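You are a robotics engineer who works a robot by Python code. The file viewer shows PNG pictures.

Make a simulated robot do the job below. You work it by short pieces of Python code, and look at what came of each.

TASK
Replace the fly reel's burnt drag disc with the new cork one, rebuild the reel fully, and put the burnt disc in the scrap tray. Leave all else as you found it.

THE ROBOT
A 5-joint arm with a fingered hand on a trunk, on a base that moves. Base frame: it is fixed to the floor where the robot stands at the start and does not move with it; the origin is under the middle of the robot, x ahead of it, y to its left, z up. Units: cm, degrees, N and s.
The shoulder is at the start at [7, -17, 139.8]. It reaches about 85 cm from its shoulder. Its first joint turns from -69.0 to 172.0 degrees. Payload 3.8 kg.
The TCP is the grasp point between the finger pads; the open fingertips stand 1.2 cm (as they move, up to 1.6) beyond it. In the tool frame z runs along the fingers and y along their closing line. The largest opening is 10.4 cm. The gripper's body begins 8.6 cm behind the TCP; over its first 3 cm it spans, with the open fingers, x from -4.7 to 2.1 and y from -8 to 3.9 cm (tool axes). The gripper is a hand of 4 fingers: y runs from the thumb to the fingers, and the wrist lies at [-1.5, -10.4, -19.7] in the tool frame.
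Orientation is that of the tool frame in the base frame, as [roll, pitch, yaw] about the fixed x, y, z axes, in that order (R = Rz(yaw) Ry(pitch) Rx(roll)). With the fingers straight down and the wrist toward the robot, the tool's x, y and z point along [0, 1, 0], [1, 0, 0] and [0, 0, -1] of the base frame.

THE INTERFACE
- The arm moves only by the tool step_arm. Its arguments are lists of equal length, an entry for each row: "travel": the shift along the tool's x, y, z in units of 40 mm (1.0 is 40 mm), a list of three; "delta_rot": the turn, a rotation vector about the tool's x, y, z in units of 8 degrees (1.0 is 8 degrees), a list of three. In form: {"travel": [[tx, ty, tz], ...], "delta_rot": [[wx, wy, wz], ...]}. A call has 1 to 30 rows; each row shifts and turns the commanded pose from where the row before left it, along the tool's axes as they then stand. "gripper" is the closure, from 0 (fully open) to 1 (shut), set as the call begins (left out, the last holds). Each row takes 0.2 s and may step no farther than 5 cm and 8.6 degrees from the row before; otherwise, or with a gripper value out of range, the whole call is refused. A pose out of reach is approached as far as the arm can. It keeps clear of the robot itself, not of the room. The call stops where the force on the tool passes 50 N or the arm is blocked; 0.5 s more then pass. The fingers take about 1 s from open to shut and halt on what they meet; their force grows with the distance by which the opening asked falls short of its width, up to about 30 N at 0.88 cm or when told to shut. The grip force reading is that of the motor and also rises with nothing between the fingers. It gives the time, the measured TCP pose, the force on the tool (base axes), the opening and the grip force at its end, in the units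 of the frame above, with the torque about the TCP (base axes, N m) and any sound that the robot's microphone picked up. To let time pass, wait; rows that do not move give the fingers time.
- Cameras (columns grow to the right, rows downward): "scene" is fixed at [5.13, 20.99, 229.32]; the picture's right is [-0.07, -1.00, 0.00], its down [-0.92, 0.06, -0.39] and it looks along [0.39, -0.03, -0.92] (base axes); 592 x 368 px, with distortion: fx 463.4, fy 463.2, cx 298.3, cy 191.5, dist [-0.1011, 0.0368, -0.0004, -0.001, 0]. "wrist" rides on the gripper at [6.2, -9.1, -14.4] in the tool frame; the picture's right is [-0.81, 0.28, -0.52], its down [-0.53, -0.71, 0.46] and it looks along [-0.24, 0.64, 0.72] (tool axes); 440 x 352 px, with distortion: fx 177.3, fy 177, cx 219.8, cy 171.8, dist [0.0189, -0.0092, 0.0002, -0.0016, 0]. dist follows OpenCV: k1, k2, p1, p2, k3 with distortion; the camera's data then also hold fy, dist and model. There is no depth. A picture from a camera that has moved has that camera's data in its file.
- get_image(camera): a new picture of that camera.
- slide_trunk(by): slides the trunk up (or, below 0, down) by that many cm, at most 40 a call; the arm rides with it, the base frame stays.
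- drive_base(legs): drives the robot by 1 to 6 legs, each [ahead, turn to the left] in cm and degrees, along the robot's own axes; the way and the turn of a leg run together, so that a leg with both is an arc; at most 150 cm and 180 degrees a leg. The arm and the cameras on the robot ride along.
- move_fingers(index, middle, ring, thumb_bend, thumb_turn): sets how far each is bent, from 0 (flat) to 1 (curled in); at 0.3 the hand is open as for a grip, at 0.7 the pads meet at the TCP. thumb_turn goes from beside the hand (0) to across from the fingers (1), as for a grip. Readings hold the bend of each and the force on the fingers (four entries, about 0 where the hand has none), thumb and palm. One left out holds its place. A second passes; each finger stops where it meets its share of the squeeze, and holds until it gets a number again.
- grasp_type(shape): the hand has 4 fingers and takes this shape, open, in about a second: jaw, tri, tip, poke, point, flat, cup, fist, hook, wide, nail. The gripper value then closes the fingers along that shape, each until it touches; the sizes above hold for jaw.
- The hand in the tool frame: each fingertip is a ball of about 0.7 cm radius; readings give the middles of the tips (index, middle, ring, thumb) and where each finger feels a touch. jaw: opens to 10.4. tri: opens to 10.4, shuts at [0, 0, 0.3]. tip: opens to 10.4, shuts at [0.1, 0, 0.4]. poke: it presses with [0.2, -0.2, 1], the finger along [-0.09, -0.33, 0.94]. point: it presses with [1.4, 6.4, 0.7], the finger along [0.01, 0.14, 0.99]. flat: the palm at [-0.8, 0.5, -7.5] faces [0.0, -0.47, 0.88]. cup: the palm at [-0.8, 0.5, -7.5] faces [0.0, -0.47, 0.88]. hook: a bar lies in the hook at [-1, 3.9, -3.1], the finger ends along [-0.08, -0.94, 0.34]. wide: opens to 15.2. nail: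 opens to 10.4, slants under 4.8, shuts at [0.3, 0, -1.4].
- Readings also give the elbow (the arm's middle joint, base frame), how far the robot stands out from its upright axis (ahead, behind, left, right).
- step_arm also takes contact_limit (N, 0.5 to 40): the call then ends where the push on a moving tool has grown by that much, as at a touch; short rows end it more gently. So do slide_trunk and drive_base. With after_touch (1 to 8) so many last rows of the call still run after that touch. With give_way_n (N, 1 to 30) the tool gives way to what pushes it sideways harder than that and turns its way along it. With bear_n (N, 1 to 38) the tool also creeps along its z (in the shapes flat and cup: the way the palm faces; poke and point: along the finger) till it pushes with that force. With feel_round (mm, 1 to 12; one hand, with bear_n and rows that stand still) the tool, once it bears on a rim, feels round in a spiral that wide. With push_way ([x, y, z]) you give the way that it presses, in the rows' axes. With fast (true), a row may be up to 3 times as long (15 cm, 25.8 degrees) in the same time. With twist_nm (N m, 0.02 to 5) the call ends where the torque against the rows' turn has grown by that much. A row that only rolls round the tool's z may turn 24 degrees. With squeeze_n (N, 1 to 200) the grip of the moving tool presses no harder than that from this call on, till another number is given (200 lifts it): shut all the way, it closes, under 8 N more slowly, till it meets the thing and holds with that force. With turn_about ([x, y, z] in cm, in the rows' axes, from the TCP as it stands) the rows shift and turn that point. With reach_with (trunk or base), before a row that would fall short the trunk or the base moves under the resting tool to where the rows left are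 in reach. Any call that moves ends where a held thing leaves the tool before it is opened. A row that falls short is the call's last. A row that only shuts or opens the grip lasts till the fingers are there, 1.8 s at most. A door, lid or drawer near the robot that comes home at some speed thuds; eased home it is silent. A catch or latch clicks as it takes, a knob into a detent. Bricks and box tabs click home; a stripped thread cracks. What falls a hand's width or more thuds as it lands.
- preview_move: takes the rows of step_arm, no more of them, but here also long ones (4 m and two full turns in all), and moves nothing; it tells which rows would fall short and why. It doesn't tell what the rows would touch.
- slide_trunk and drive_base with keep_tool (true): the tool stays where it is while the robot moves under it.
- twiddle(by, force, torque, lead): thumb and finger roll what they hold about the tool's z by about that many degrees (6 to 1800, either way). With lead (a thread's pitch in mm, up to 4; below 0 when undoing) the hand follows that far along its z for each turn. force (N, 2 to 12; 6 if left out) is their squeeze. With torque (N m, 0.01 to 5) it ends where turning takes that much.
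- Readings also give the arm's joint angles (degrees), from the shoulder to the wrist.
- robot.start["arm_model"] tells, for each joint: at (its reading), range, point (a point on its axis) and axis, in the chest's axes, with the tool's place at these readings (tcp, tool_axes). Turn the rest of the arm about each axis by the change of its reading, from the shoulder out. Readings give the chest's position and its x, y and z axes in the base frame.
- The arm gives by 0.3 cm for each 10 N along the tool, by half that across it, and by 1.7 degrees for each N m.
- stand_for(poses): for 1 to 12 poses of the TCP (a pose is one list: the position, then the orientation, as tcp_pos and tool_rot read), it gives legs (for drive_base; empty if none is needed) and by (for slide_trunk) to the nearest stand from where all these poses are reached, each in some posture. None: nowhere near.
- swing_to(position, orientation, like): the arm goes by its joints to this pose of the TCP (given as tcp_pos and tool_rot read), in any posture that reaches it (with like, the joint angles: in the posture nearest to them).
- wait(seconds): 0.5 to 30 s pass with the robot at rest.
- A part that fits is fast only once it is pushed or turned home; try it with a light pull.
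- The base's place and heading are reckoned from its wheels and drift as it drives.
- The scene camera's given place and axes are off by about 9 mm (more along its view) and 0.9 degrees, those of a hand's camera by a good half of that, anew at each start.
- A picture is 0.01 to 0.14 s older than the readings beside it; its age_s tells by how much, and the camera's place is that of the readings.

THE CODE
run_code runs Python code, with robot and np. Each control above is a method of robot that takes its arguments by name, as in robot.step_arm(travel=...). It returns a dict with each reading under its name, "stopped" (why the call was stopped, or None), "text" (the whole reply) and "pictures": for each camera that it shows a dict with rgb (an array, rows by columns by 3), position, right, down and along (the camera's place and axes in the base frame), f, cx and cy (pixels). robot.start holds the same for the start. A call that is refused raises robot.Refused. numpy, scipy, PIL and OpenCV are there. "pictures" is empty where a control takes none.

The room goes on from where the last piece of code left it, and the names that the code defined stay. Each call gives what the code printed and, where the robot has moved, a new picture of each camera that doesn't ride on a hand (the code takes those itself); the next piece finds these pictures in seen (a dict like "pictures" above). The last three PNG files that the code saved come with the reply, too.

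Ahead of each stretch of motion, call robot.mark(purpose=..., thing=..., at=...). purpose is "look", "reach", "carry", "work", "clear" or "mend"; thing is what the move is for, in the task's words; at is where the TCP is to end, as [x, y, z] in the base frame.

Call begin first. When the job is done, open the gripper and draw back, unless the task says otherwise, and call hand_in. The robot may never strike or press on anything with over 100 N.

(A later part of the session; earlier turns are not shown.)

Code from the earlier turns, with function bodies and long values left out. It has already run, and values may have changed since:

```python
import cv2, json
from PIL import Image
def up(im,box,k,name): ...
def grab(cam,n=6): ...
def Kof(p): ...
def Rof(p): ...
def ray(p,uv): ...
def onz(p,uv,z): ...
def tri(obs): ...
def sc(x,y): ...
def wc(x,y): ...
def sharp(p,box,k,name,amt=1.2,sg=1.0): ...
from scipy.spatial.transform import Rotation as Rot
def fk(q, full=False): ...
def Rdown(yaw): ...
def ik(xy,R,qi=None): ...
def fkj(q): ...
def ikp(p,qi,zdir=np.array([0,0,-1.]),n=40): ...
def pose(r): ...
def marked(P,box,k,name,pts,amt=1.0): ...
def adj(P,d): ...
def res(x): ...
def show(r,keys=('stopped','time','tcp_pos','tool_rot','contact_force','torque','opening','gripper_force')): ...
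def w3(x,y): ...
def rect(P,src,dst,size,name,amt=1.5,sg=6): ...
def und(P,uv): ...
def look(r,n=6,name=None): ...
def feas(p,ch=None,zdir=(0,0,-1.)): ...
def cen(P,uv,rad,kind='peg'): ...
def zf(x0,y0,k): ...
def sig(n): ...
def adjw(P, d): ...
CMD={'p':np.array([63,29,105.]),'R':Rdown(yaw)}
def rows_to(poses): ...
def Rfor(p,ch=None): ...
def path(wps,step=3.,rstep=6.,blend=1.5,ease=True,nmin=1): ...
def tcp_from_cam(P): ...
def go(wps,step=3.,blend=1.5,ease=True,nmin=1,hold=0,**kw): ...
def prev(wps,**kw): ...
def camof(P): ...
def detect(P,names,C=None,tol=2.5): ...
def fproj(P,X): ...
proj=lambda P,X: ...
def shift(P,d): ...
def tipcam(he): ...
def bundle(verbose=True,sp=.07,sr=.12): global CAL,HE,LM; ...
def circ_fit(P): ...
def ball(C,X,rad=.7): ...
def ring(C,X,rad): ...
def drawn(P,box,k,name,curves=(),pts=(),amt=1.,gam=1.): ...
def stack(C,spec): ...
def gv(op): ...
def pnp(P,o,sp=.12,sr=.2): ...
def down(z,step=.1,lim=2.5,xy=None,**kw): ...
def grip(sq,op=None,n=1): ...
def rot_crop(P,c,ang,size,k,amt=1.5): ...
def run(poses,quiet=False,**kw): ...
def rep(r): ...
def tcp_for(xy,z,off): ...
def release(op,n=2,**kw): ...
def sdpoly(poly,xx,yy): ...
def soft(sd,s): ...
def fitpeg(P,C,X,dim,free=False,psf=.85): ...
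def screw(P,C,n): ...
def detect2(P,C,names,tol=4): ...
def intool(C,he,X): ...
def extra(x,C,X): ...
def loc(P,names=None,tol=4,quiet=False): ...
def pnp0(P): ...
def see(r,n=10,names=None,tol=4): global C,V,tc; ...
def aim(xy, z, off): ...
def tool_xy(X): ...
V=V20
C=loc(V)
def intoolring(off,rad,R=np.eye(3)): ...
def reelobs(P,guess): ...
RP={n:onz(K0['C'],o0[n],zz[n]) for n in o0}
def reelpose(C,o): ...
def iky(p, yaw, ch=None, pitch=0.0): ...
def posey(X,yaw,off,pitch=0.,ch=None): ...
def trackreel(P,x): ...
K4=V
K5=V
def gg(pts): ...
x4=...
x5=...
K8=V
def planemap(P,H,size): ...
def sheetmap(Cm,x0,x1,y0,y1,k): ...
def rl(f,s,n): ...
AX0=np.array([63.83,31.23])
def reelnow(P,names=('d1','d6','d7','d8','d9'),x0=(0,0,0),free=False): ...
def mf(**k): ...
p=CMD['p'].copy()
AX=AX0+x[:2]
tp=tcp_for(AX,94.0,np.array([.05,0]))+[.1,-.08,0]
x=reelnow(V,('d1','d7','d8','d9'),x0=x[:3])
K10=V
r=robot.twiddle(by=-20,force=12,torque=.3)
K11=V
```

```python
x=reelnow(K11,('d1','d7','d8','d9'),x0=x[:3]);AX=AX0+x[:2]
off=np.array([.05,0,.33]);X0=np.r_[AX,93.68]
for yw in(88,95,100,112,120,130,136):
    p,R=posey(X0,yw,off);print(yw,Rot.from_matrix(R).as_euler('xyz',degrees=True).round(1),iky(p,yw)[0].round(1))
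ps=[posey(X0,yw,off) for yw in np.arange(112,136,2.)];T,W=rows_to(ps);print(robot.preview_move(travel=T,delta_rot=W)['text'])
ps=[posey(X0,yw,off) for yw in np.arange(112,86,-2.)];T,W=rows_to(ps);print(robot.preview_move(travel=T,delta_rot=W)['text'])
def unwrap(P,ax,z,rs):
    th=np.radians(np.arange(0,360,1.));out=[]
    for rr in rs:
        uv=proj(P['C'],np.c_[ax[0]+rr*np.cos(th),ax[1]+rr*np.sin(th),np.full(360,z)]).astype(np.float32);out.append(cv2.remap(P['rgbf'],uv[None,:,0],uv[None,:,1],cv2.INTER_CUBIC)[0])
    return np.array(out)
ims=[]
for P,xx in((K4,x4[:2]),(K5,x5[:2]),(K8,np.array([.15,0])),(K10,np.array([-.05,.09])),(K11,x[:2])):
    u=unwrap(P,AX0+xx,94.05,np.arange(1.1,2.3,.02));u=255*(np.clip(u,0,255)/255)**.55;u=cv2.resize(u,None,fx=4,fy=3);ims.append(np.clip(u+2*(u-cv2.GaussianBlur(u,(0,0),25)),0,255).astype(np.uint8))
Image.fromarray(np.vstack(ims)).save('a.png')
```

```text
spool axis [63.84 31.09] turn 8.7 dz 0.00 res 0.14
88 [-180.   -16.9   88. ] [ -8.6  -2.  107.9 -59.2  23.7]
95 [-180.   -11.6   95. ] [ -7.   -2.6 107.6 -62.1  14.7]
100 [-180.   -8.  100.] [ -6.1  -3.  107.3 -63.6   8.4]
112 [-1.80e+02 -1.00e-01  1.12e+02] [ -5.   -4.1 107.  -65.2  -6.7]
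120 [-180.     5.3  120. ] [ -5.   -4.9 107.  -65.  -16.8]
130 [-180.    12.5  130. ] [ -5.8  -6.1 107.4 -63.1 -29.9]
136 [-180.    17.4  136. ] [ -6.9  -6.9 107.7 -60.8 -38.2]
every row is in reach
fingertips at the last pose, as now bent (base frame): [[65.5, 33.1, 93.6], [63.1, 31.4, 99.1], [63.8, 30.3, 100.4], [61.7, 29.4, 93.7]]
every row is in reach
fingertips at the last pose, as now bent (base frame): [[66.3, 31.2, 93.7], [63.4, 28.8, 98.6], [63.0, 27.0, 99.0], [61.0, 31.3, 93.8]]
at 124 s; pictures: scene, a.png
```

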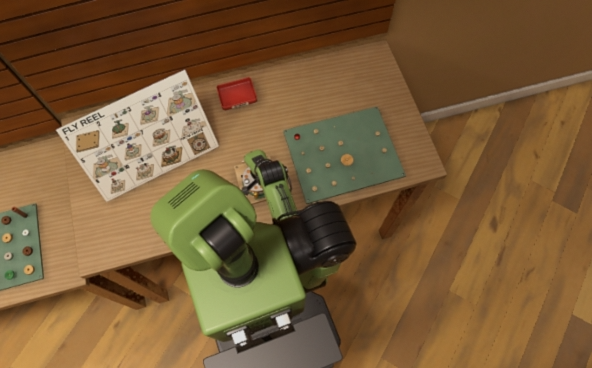

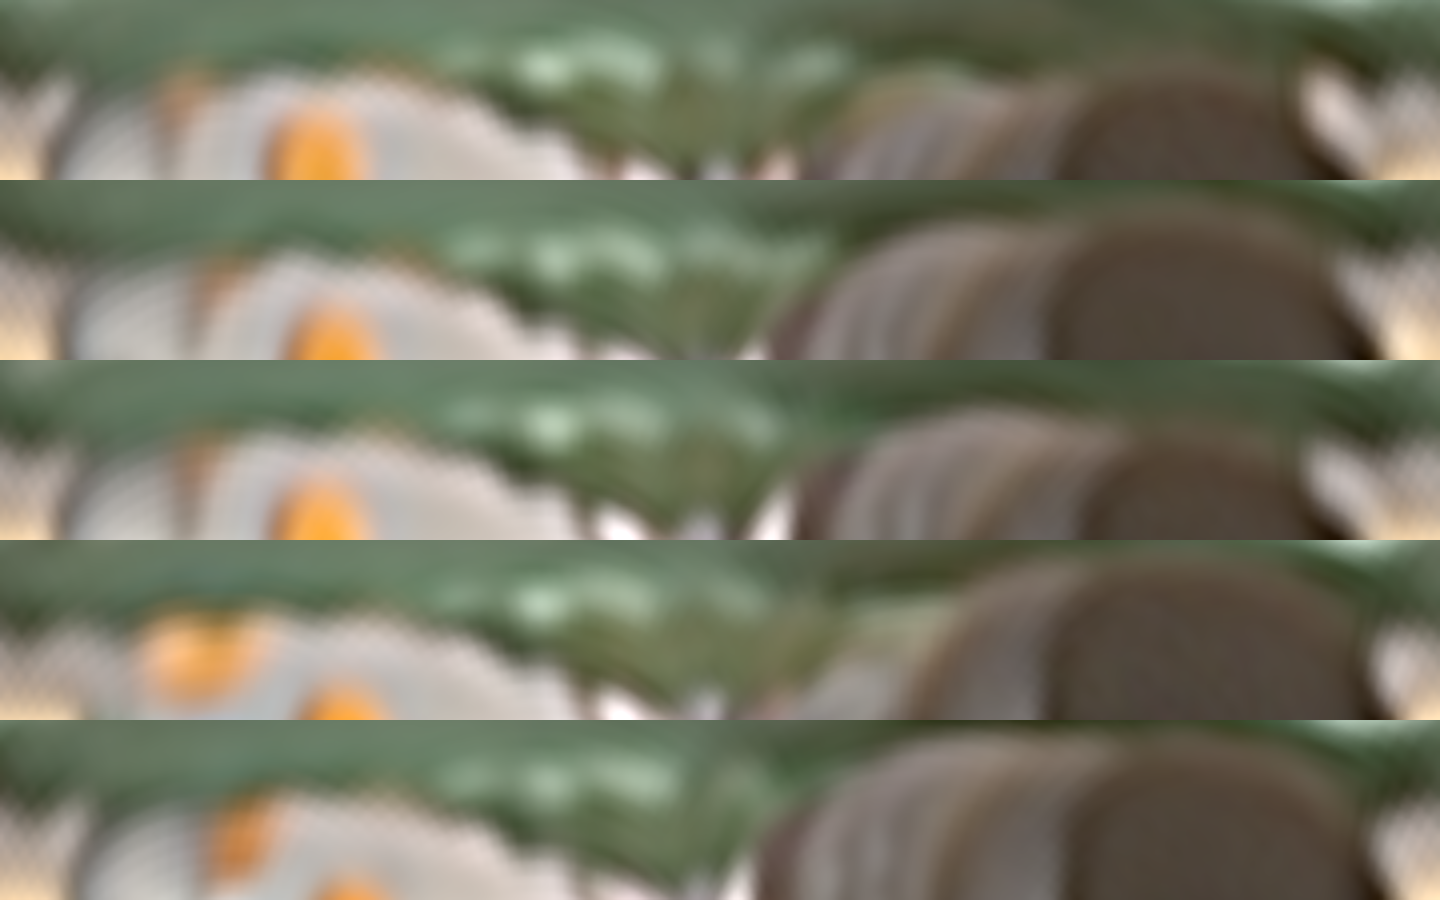

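```python
p,R=posey(X0+[.09,-.08,0],112.2,off)
r=run([(p,R)]*2,gripper=1.,squeeze_n=200);print(r['fingertips'])
r=run([posey(X0+[.05,-.05,0],yw,off) for yw in np.arange(114,131,2.)],twist_nm=.4);print(r['text'])
see(r,n=12);K12=V
Image.fromarray(np.hstack([drawn(V,(190,178,240,224),14,None,gam=.55,amt=1.5)[:644],drawn(V,(130,160,270,290),5,None,pts=proj(C,list(RP.values())),gam=.8)[:644]])).save('a.png')
```

```text
t 125.0 stop  | tcp [63.92 31.09 93.99] [-179.7, 0.3, 112.6] cmd [63.95 30.97 94.01] 112.2 | F [-0.3, 1.9, 0.5] | open 2.84 gf 29.8 ff [25.8, 0.0, 0.0, 0.0, 25.3, 0.1] ch 144.8
    {'touch': [[-0.01, 1.68, 0.39], None, None, [0.17, -1.65, 0.37]]}
[[0.08, 2.14, 0.41], [-0.86, -0.39, -5.01], [-2.45, -0.69, -5.74], [0.03, -2.15, 0.34]]
t 127.2 stop  | tcp [63.73 31.11 93.92] [-179.8, 12.4, 130.1] cmd [63.87 31.06 94.01] 130.0 | F [0.2, -1.7, 0.7] | open 2.43 gf 30.4 ff [26.4, 0.1, 0.0, 0.0, 26.9, 0.0] ch 144.8
    {'touch': [[-0.01, 1.67, 0.39], None, None, [0.38, -1.49, 0.26]]}
time: 127.2
tcp_pos: [63.73, 31.11, 93.92]
tool_rot: [-179.8, 12.4, 130.1]
contact_force: [0.2, -1.7, 0.7]
torque: [-0.02, 0.07, -0.2]
opening: 2.43
gripper_force: 30.4
shape: tip
bend: [0.59, 1.0, 1.0, 0.6, 0.99]
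finger forces: [26.4, 0.1, 0.0, 0.0, 26.9, 0.0]
fingertips: [[-0.01, 2.18, 0.4], [-0.84, -0.29, -5.92], [-2.46, -0.38, -6.52], [0.5, -1.96, 0.35]]
touch: [[-0.01, 1.67, 0.39], -, -, [0.38, -1.49, 0.26]]
joint angles: [-5.7, -6.3, 0.0, 107.4, 0.0, -63.5, -30.0]
elbow: [26.75, 19.05, 110.56]
joints allow a turn about the tool's z of: [0.0, 0.0]
trunk travel left (down, up): [-90.0, 4.0]
robot x, y, heading: [16.22, 30.02, 17.2]
stands out: [49.8, 27.2, 30.9, 30.9]
chest position: [16.58, 29.68, 144.8]
chest axes: [[0.9566, 0.2914, 0.0003], [-0.2914, 0.9566, 0.0004], [-0.0001, -0.0004, 1.0]]
   pnp ['p4', 'p5', 'p9', 'sBL', 'sFL', 'sFR'] rms 0.10 tcp [63.77 31.09 94.06] act-cmd [-0.11  0.03  0.05] rot [-179.9, 12.03, 129.75]
at 127 s; pictures: scene, a.png
```

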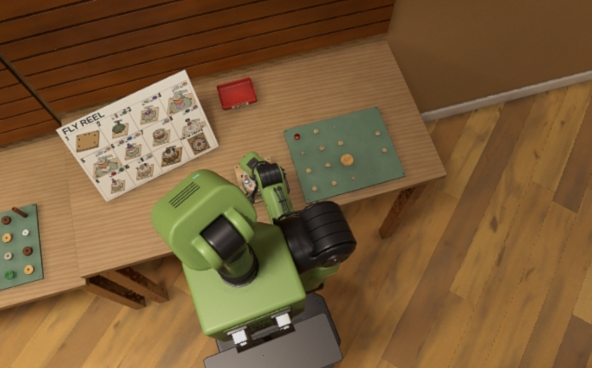

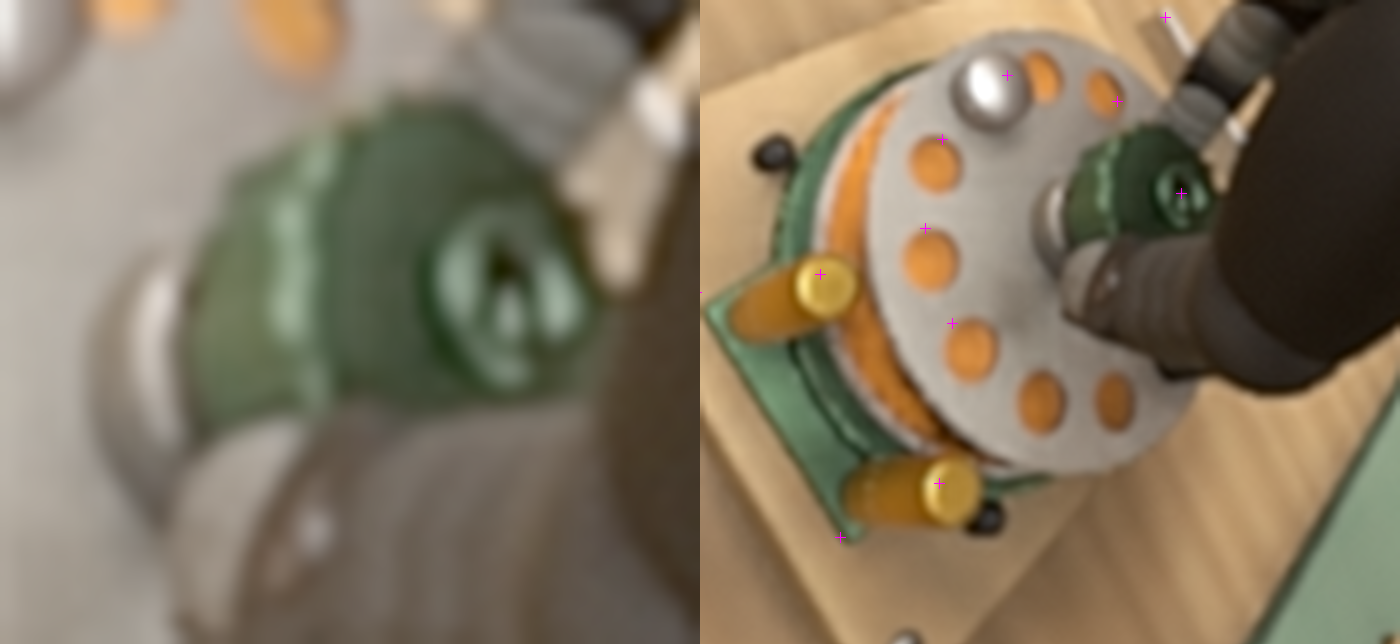

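```python
ps=[posey(X0+[.05,-.05,0],yw,off) for yw in np.arange(132,141,2.)]
r=run(ps+[ps[-1]]*2,twist_nm=.25);print(r['torque'],r['fingertips'])
see(r,n=12);K13=V
Image.fromarray(np.hstack([drawn(V,(190,178,240,224),14,None,gam=.55,amt=1.5)[:644],drawn(V,(130,160,270,290),5,None,pts=proj(C,list(RP.values())),gam=.8)[:644]])).save('a.png')
ims=[]
for P in(K11,K12,K13):
    u=unwrap(P,AX,94.05,np.arange(1.1,2.3,.02));u=255*(np.clip(u,0,255)/255)**.55;u=cv2.resize(u,None,fx=4,fy=3);ims.append(np.clip(u+2*(u-cv2.GaussianBlur(u,(0,0),25)),0,255).astype(np.uint8))
Image.fromarray(np.vstack(ims)).save('b.png')
```

```text
t 129.2 stop  | tcp [63.7  31.17 94.  ] [-179.7, 20.9, 140.2] cmd [63.83 31.09 94.01] 140.0 | F [-1.7, -0.4, -1.2] | open 2.43 gf 30.2 ff [27.1, 0.0, 0.0, 0.1, 28.4, 0.0] ch 144.79
    {'mean force': [-0.74, -0.55, -0.01], 'touch': [[0.04, 1.65, 0.37], None, None, [-0.03, -1.55, 0.24]]}
[0.11, -0.1, -0.2] [[-0.01, 2.18, 0.4], [-0.84, -0.29, -5.92], [-2.46, -0.38, -6.52], [0.04, -1.98, 0.2]]
   pnp ['p5', 'sFL', 'sFR'] rms 0.10 tcp [63.68 31.15 94.06] act-cmd [-0.15  0.06  0.05] rot [-179.73, 20.91, 140.13]
at 129 s; pictures: scene, a.png, b.png
```

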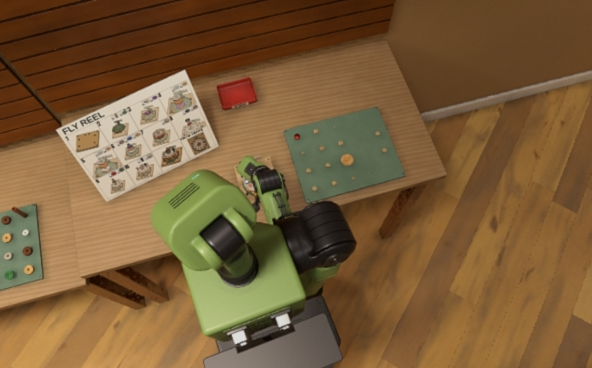

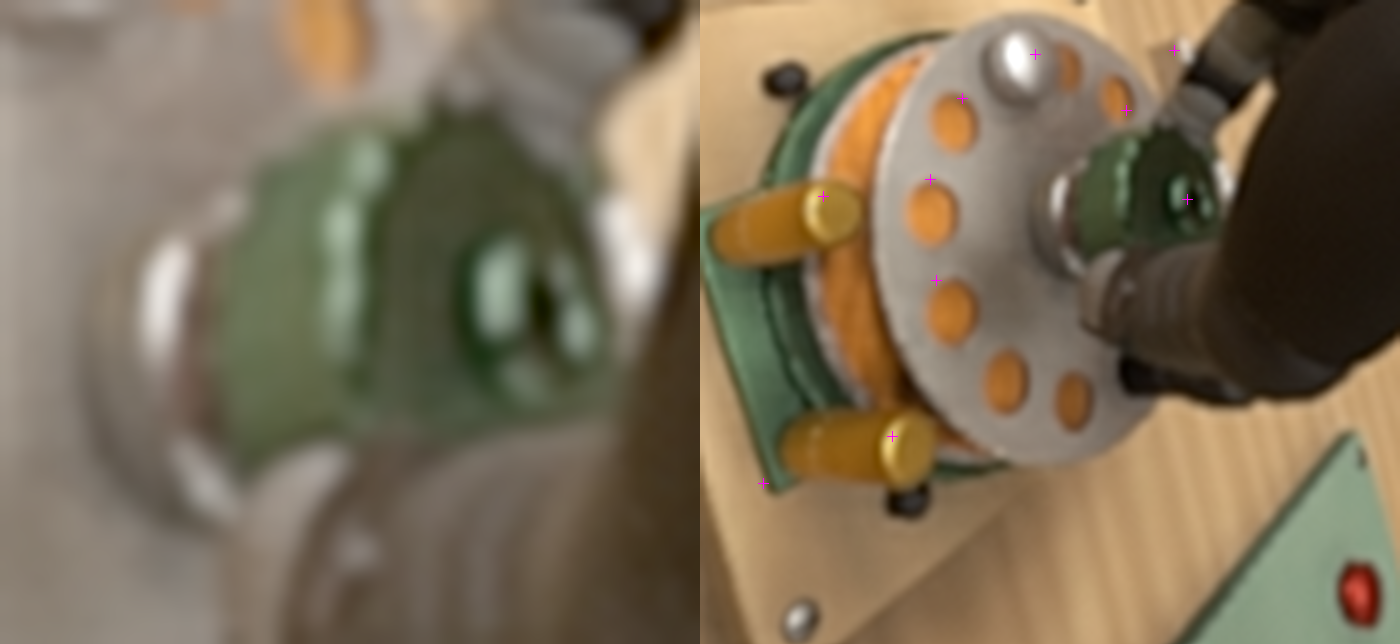

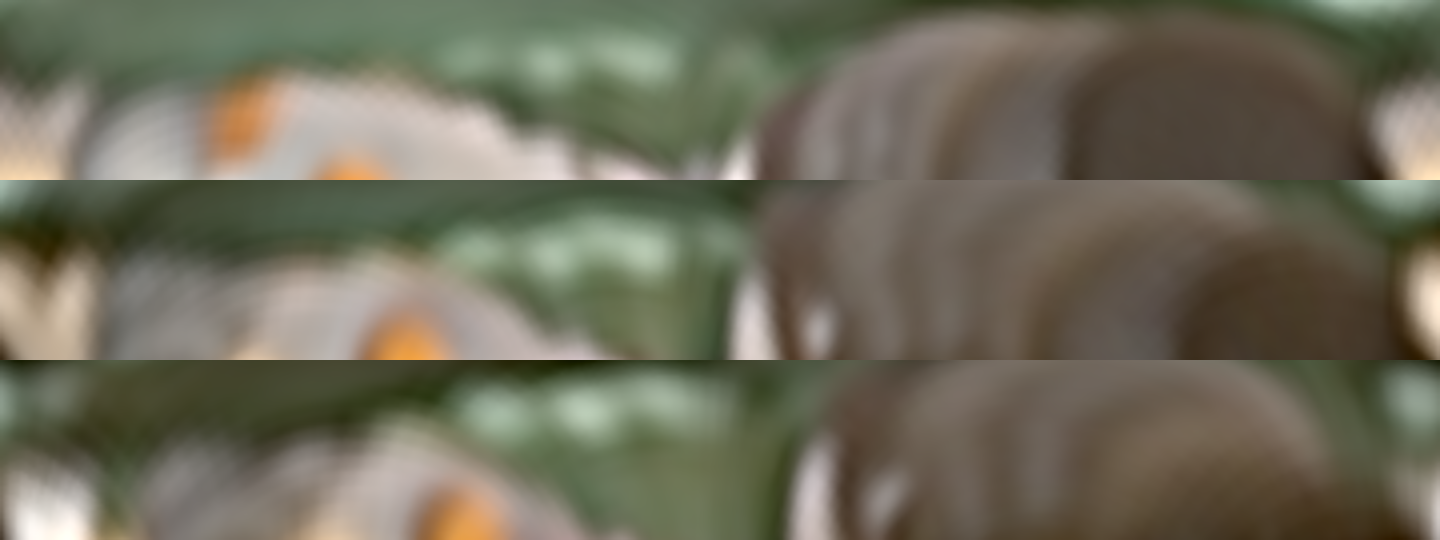

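```python
r=run([(CMD['p'],CMD['R'])],gripper=gv(4.3),quiet=True)
ps=[posey(X0+[.05,-.02,0],yw,off) for yw in np.linspace(140,112.2,6)[1:]]
r=run(ps)
see(r,n=20);K14=V;x=reelnow(V,('d1','d7','d8','d9'),x0=x[:3],free=True);AX=AX0+x[:2]
Image.fromarray(np.vstack([np.hstack([drawn(P,(190,178,240,224),14,None,gam=.55,amt=1.5) for P in(K11,K14)]),np.hstack([drawn(P,(130,160,270,290),5,None,pts=proj(P['C'],list(RP.values())),gam=.8) for P in(K11,K14)])])).save('a.png')
ims=[]
for P,ax in((K11,np.array([63.84,31.09])),(K14,AX)):
    u=unwrap(P,ax,94.05,np.arange(1.1,2.3,.02));u=255*(np.clip(u,0,255)/255)**.55;u=cv2.resize(u,None,fx=4,fy=3);ims.append(np.clip(u+2*(u-cv2.GaussianBlur(u,(0,0),25)),0,255).astype(np.uint8))
Image.fromarray(np.vstack(ims)).save('b.png')
```

```text
t 132.6 stop  | tcp [63.82 31.08 94.01] [-179.7, 0.1, 112.5] cmd [63.91 31.03 94.01] 112.2 | F [-0.4, 0.3, 1.4] | open 4.41 gf 0.1 ff [0.1, 0.0, 0.0, 0.0, 0.0, 0.0] ch 144.8
   pnp ['p3', 'p4', 'p5', 'p8', 'p9', 'ps', 'sBL', 'sFL', 'sFR'] rms 0.07 tcp [63.82 31.09 93.98] act-cmd [-0.09  0.06 -0.03] rot [-179.75, 0.12, 112.69]
   spool axis [63.82 31.1 ] turn 8.4 dz 0.03 res 0.19
at 133 s; pictures: scene, a.png, b.png
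```

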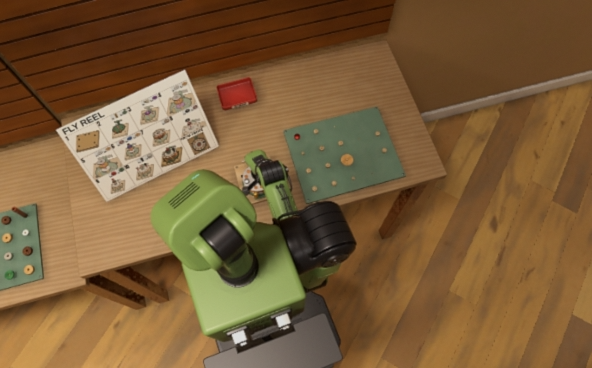

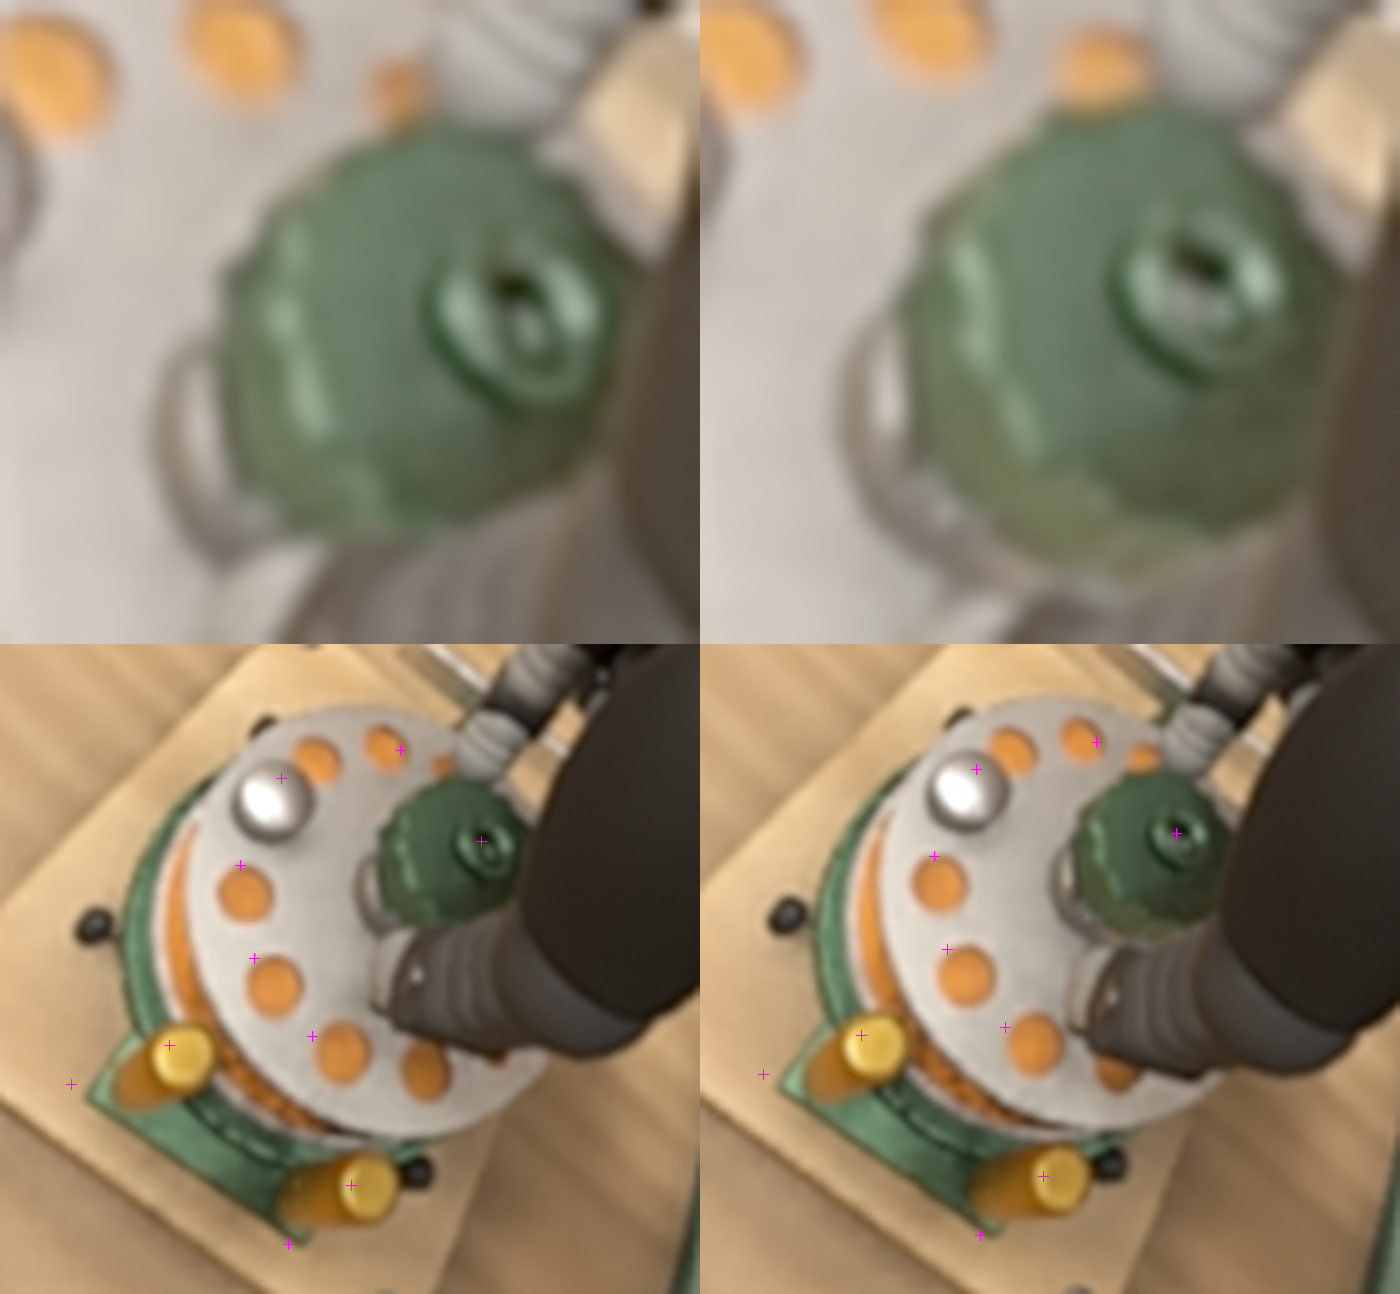

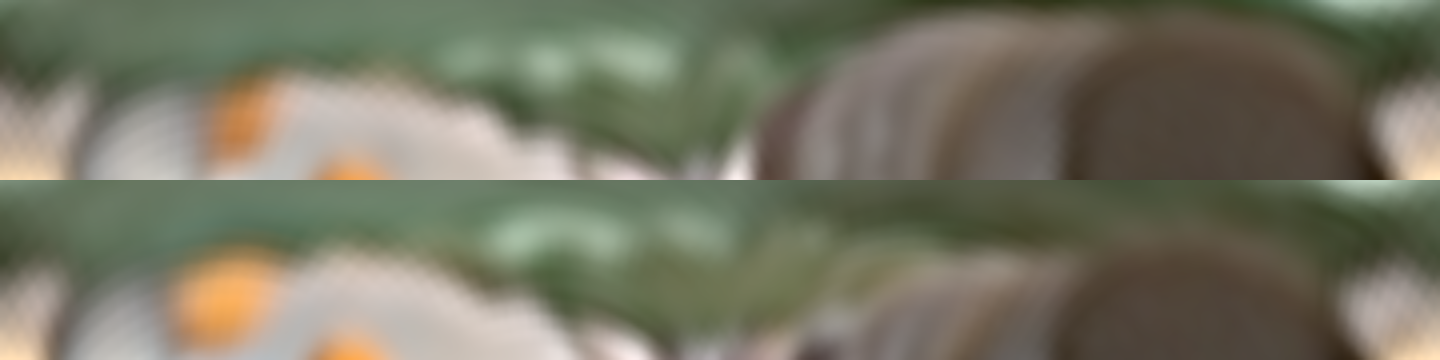

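```python
tp=CMD['p'].copy()
r=run([(tp,CMD['R'])],gripper=1.,squeeze_n=14,quiet=True)
r=run([(tp+[0,0,z],Rfor(tp+[0,0,z])) for z in(.1,.2,.3,.4,.4,.4,.4)]);print(r['fingertips'])
see(r);x=reelnow(V,('d1','d7','d8','d9'),x0=x[:3],free=True);K15=V
drawn(V,(130,130,290,290),8,'a.png',[ring(C,np.r_[AX,94.15],1.6),ring(C,np.r_[AX,93.2],1.6)],pts=proj(C,list(RP.values())),gam=.7)
```

```text
t 135.7 stop  | tcp [63.63 31.22 94.3 ] [-179.5, 0.0, 112.5] cmd [63.91 31.03 94.41] 112.1 | F [0.9, -0.7, -4.7] | open 2.98 gf 14.2 ff [12.0, 0.0, 0.1, 0.0, 11.2, 0.0] ch 144.71
    {'mean force': [0.59, 0.28, -4.7], 'touch': [[0.11, 1.84, 0.39], None, None, [-0.13, -1.69, 0.31]]}
[[-0.13, 2.16, 0.42], [-0.8, -0.36, -5.78], [-2.5, -0.51, -6.56], [0.05, -2.24, 0.3]]
   pnp ['p3', 'p4', 'p5', 'p8', 'p9', 'ps', 'sBL', 'sFL', 'sFR'] rms 0.07 tcp [63.75 31.11 94.35] act-cmd [-0.16  0.08 -0.06] rot [-179.69, -0.13, 112.52]
   spool axis [63.71 31.09] turn 8.6 dz 0.40 res 0.19
at 136 s; pictures: scene, a.png
```

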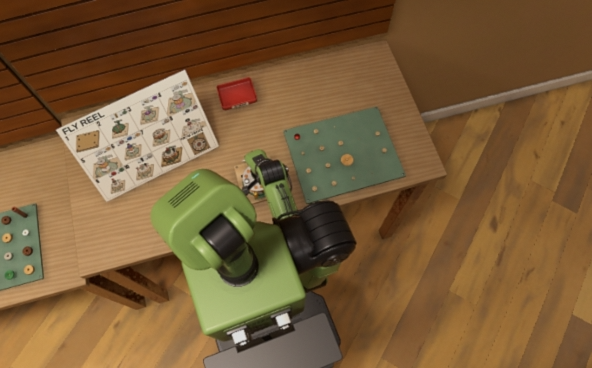

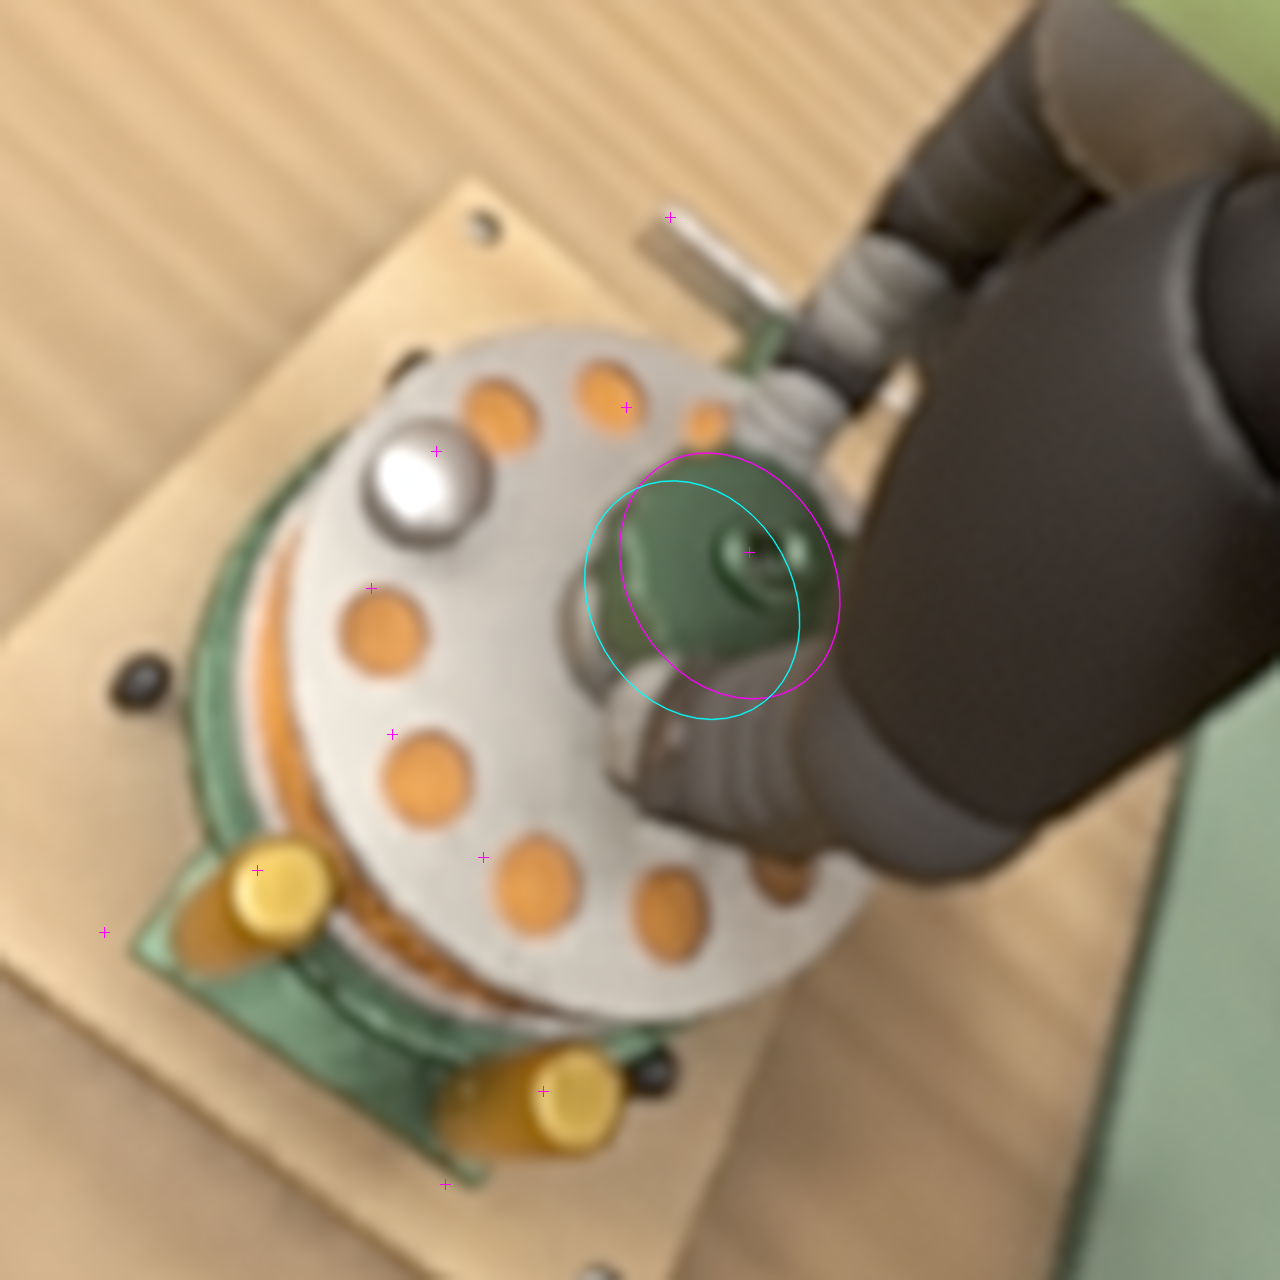

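```python
r=run([(tp+[0,0,z],Rfor(tp+[0,0,z])) for z in(.2,0)],quiet=True)
r=robot.twiddle(by=-45,force=12,torque=.1);print(r['text'])
see(r,n=20);K16=V;x=reelnow(V,('d1','d7','d8','d9'),x0=x[:3],free=True);AXp=AX;AX=AX0+x[:2]
def phase(lst,name='b.png'):
    ims=[]
    for P,ax in lst:
        u=unwrap(P,ax,94.05,np.arange(1.1,2.3,.02));u=255*(np.clip(u,0,255)/255)**.55;u=cv2.resize(u,None,fx=4,fy=3);ims.append(np.clip(u+2*(u-cv2.GaussianBlur(u,(0,0),25)),0,255).astype(np.uint8))
    Image.fromarray(np.vstack(ims)).save(name)
phase([(K11,np.array([63.84,31.09])),(K14,AXp),(K16,AX)])
```

```text
time: 141.5
tcp_pos: [63.69, 31.06, 94.03]
tool_rot: [-179.7, 0.0, 112.3]
contact_force: [0.6, 0.1, -0.5]
torque: [0.03, -0.02, 0.04]
opening: 4.06
gripper_force: 0.2
shape: tip
bend: [0.55, 0.95, 0.98, 0.56, 1.0]
finger forces: [0.1, 0.1, 0.0, 0.1, 0.1, 0.1]
fingertips: [[0.2, 2.54, 0.34], [-0.77, -0.34, -5.07], [-2.49, -0.62, -5.85], [-0.14, -2.6, 0.33]]
joint angles: [-4.9, -4.3, 0.0, 107.1, 0.0, -65.6, -7.2]
elbow: [27.42, 18.02, 110.61]
trunk travel left (down, up): [-90.0, 4.0]
robot x, y, heading: [16.22, 30.02, 17.2]
stands out: [50.6, 27.2, 30.9, 30.9]
chest position: [16.53, 29.67, 144.67]
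chest axes: [[0.9567, 0.2912, 0.0], [-0.2912, 0.9567, 0.0002], [0.0001, -0.0002, 1.0]]
fingers rolled: -46.0
strokes: 2
   pnp ['p3', 'p4', 'p5', 'p8', 'p9', 'ps', 'sBL', 'sFL', 'sFR'] rms 0.06 tcp [63.74 31.06 94.04] act-cmd [-0.16  0.04  0.03] rot [-179.81, -0.12, 112.32]
   spool axis [63.81 31.08] turn 8.3 dz 0.01 res 0.1
at 142 s; pictures: scene, b.png
```

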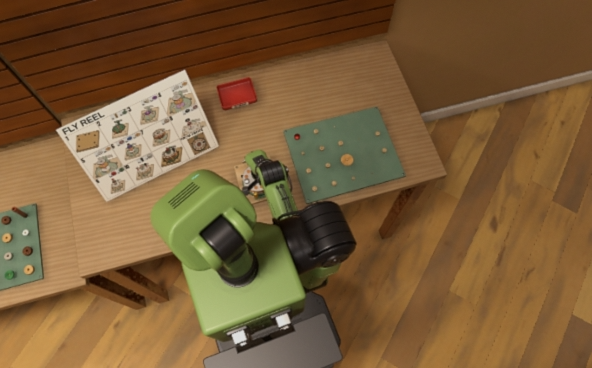

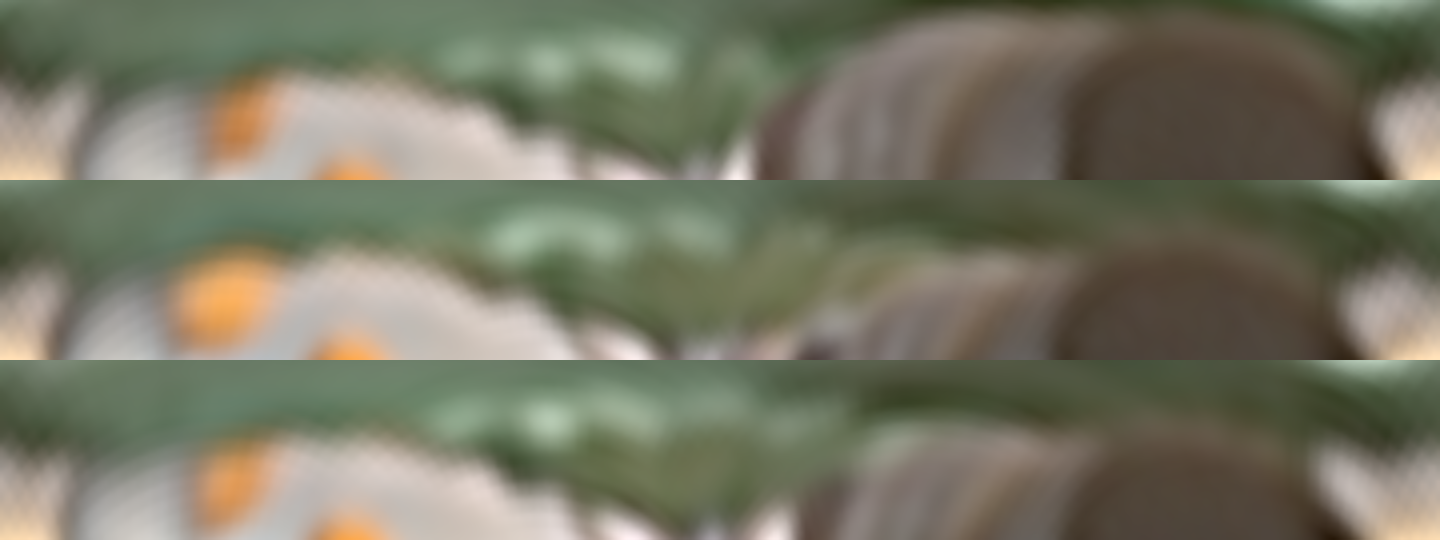

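```python
robot.mark(purpose='work',thing='fly reel drag knob',at=list(CMD['p']+[0,0,.3]))
r=robot.twiddle(by=-360,force=8,lead=-1.5);print(r['text'])
CMD['p'][2]=pose(r)[0][2]
see(r,n=20);K17=V;x=reelnow(V,('d1','d7','d8','d9'),x0=x[:3],free=True);AX=AX0+x[:2]
Image.fromarray(np.hstack([drawn(P,(190,174,240,224),14,None,[ring(P['C'],np.r_[AX,94.15],1.6),ring(P['C'],np.r_[AX,93.2],1.6)],gam=.55,amt=1.5) for P in(K16,K17)])).save('a.png')
```

```text
time: 144.7
tcp_pos: [63.79, 31.15, 94.09]
tool_rot: [-179.7, 0.0, 112.4]
contact_force: [0.8, 0.1, 1.9]
mean force: [0.21, 0.04, 0.4]
torque: [0.0, -0.03, 0.06]
opening: 2.94
gripper_force: 8.0
shape: tip
bend: [0.58, 1.0, 1.0, 0.6, 1.0]
finger forces: [6.6, 0.1, 0.1, 0.0, 6.3, 0.0]
fingertips: [[0.05, 2.19, 0.32], [-0.86, -0.28, -5.91], [-2.46, -0.55, -6.54], [0.01, -2.08, 0.32]]
touch: [[0.03, 1.83, 0.38], -, -, [0.08, -1.49, 0.34]]
joint angles: [-4.9, -4.4, 0.0, 107.1, 0.0, -65.7, -7.2]
elbow: [27.49, 18.05, 110.56]
trunk travel left (down, up): [-90.0, 4.0]
robot x, y, heading: [16.22, 30.02, 17.2]
stands out: [50.2, 27.2, 30.9, 30.9]
chest position: [16.53, 29.68, 144.67]
chest axes: [[0.9566, 0.2914, 0.0], [-0.2914, 0.9566, 0.0001], [0.0001, -0.0001, 1.0]]
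fingers rolled: 0.0
strokes: 0
stopped: the wrist has no room to roll
   pnp ['p3', 'p4', 'p5', 'p8', 'p9', 'ps', 'sBL', 'sFL', 'sFR'] rms 0.08 tcp [63.73 31.11 94.05] act-cmd [-0.18  0.08 -0.04] rot [-179.83, -0.12, 112.37]
   spool axis [63.8  31.09] turn 8.4 dz 0.04 res 0.14
at 145 s; pictures: scene, a.png
```

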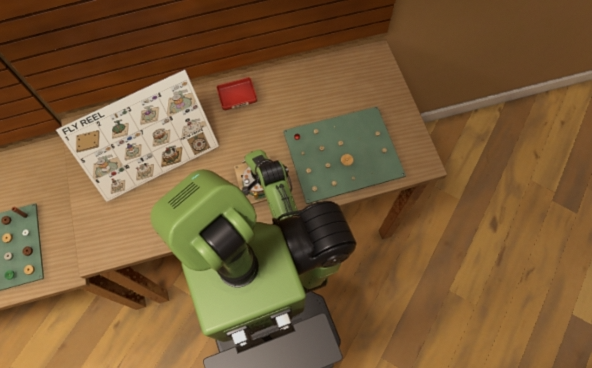

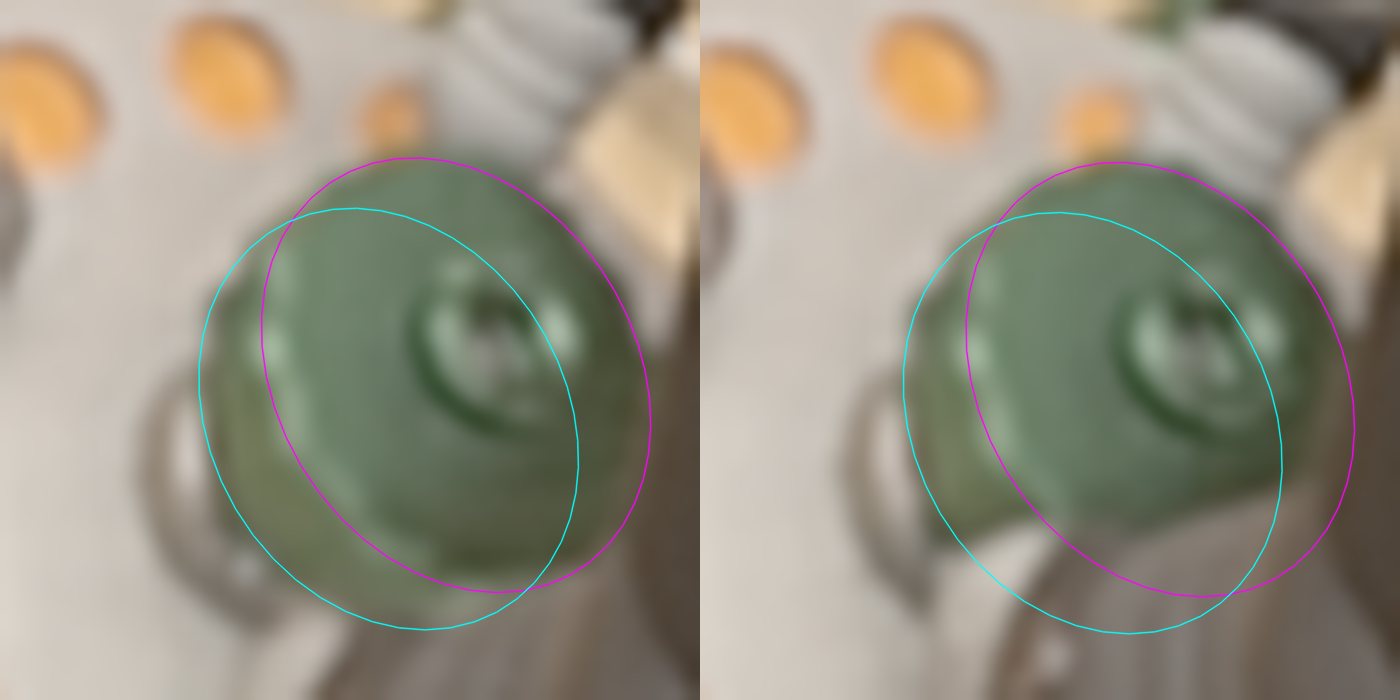

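```python
r=robot.twiddle(by=-270,force=8);print({k:v for k,v in r.items() if k in('time','fingers rolled','strokes','stopped','sound','opening')})
see(r,n=20);K18=V;x=reelnow(V,('d1','d7','d8','d9'),x0=x[:3],free=True);AX=AX0+x[:2]
def knobpic(Ps,name='a.png'):
    Image.fromarray(np.hstack([drawn(P,(190,172,244,224),13,None,[ring(P['C'],np.r_[ax,94.15],1.6),ring(P['C'],np.r_[ax,93.2],1.6),ring(P['C'],np.r_[ax,94.5],.55)],gam=.55,amt=1.5) for P,ax in Ps])).save(name)
knobpic([(K16,np.array([63.81,31.08])),(K18,AX)])
```

```text
{'stopped': None, 'time': 163.3, 'opening': 3.73, 'fingers rolled': -270.0, 'strokes': 9}
   pnp ['p3', 'p4', 'p5', 'p8', 'p9', 'ps', 'sBL', 'sFL', 'sFR'] rms 0.06 tcp [63.72 31.11 94.06] act-cmd [-0.19  0.08 -0.03] rot [-179.84, -0.15, 112.34]
   spool axis [63.8  31.08] turn 8.3 dz 0.03 res 0.11
at 163 s; pictures: scene, a.png
```

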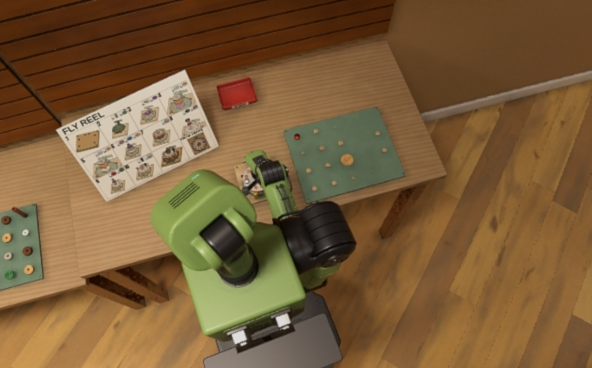

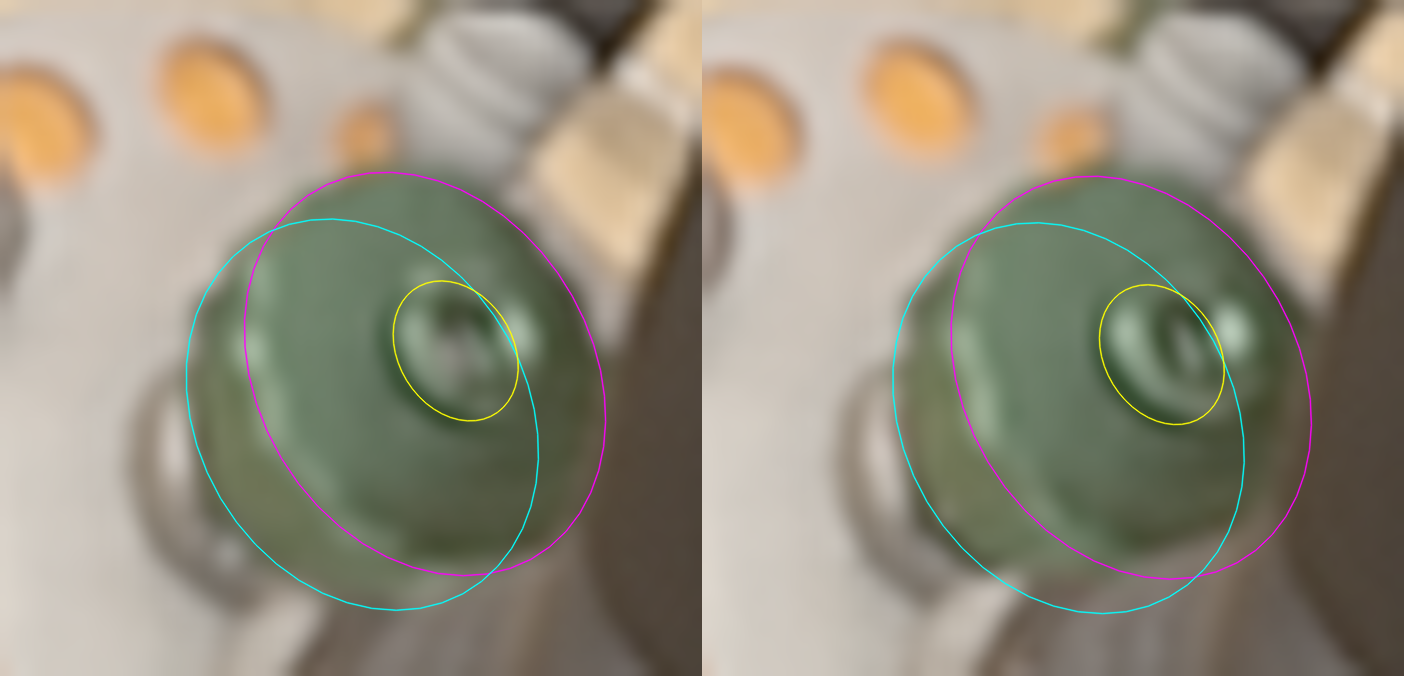

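```python
TURNS=[-17,-46,-270]
def tw(by,force=8,**k):
    r=robot.twiddle(by=by,force=force,**k);print({k:v for k,v in r.items() if k in('time','fingers rolled','strokes','stopped','sound','opening')});TURNS.append(r['fingers rolled']);return r
def trial(h=.3,sq=14):
    tp=CMD['p'].copy();run([(tp,CMD['R'])],gripper=1.,squeeze_n=sq,quiet=True)
    return run([(tp+[0,0,z],CMD['R']) for z in(h/2,h,h,h,h)])
r=tw(-350)
see(r,n=16);K19=V;x=reelnow(V,('d1','d7','d8','d9'),x0=x[:3],free=True);AX=AX0+x[:2]
knobpic([(K16,np.array([63.81,31.08])),(K19,AX)])
r=trial(.3)
```

```text
{'stopped': None, 'time': 187.8, 'opening': 3.87, 'fingers rolled': -350.0, 'strokes': 11}
   pnp ['p3', 'p4', 'p5', 'p8', 'p9', 'ps', 'sBL', 'sFL', 'sFR'] rms 0.06 tcp [63.72 31.11 94.05] act-cmd [-0.19  0.08 -0.04] rot [-179.83, -0.14, 112.35]
   spool axis [63.8  31.08] turn 8.3 dz 0.03 res 0.1
t 190.2 stop  | tcp [63.62 31.24 94.2 ] [-179.6, -0.1, 112.4] cmd [63.91 31.03 94.39] 112.0 | F [0.7, 0.9, -3.1] | open 2.92 gf 14.0 ff [11.5, 0.0, 0.1, 0.1, 11.2, 0.0] ch 144.71
    {'mean force': [1.03, 0.09, -3.03], 'touch': [[-0.12, 1.77, 0.4], None, None, [0.06, -1.62, 0.31]]}
at 190 s; pictures: scene, a.png
```

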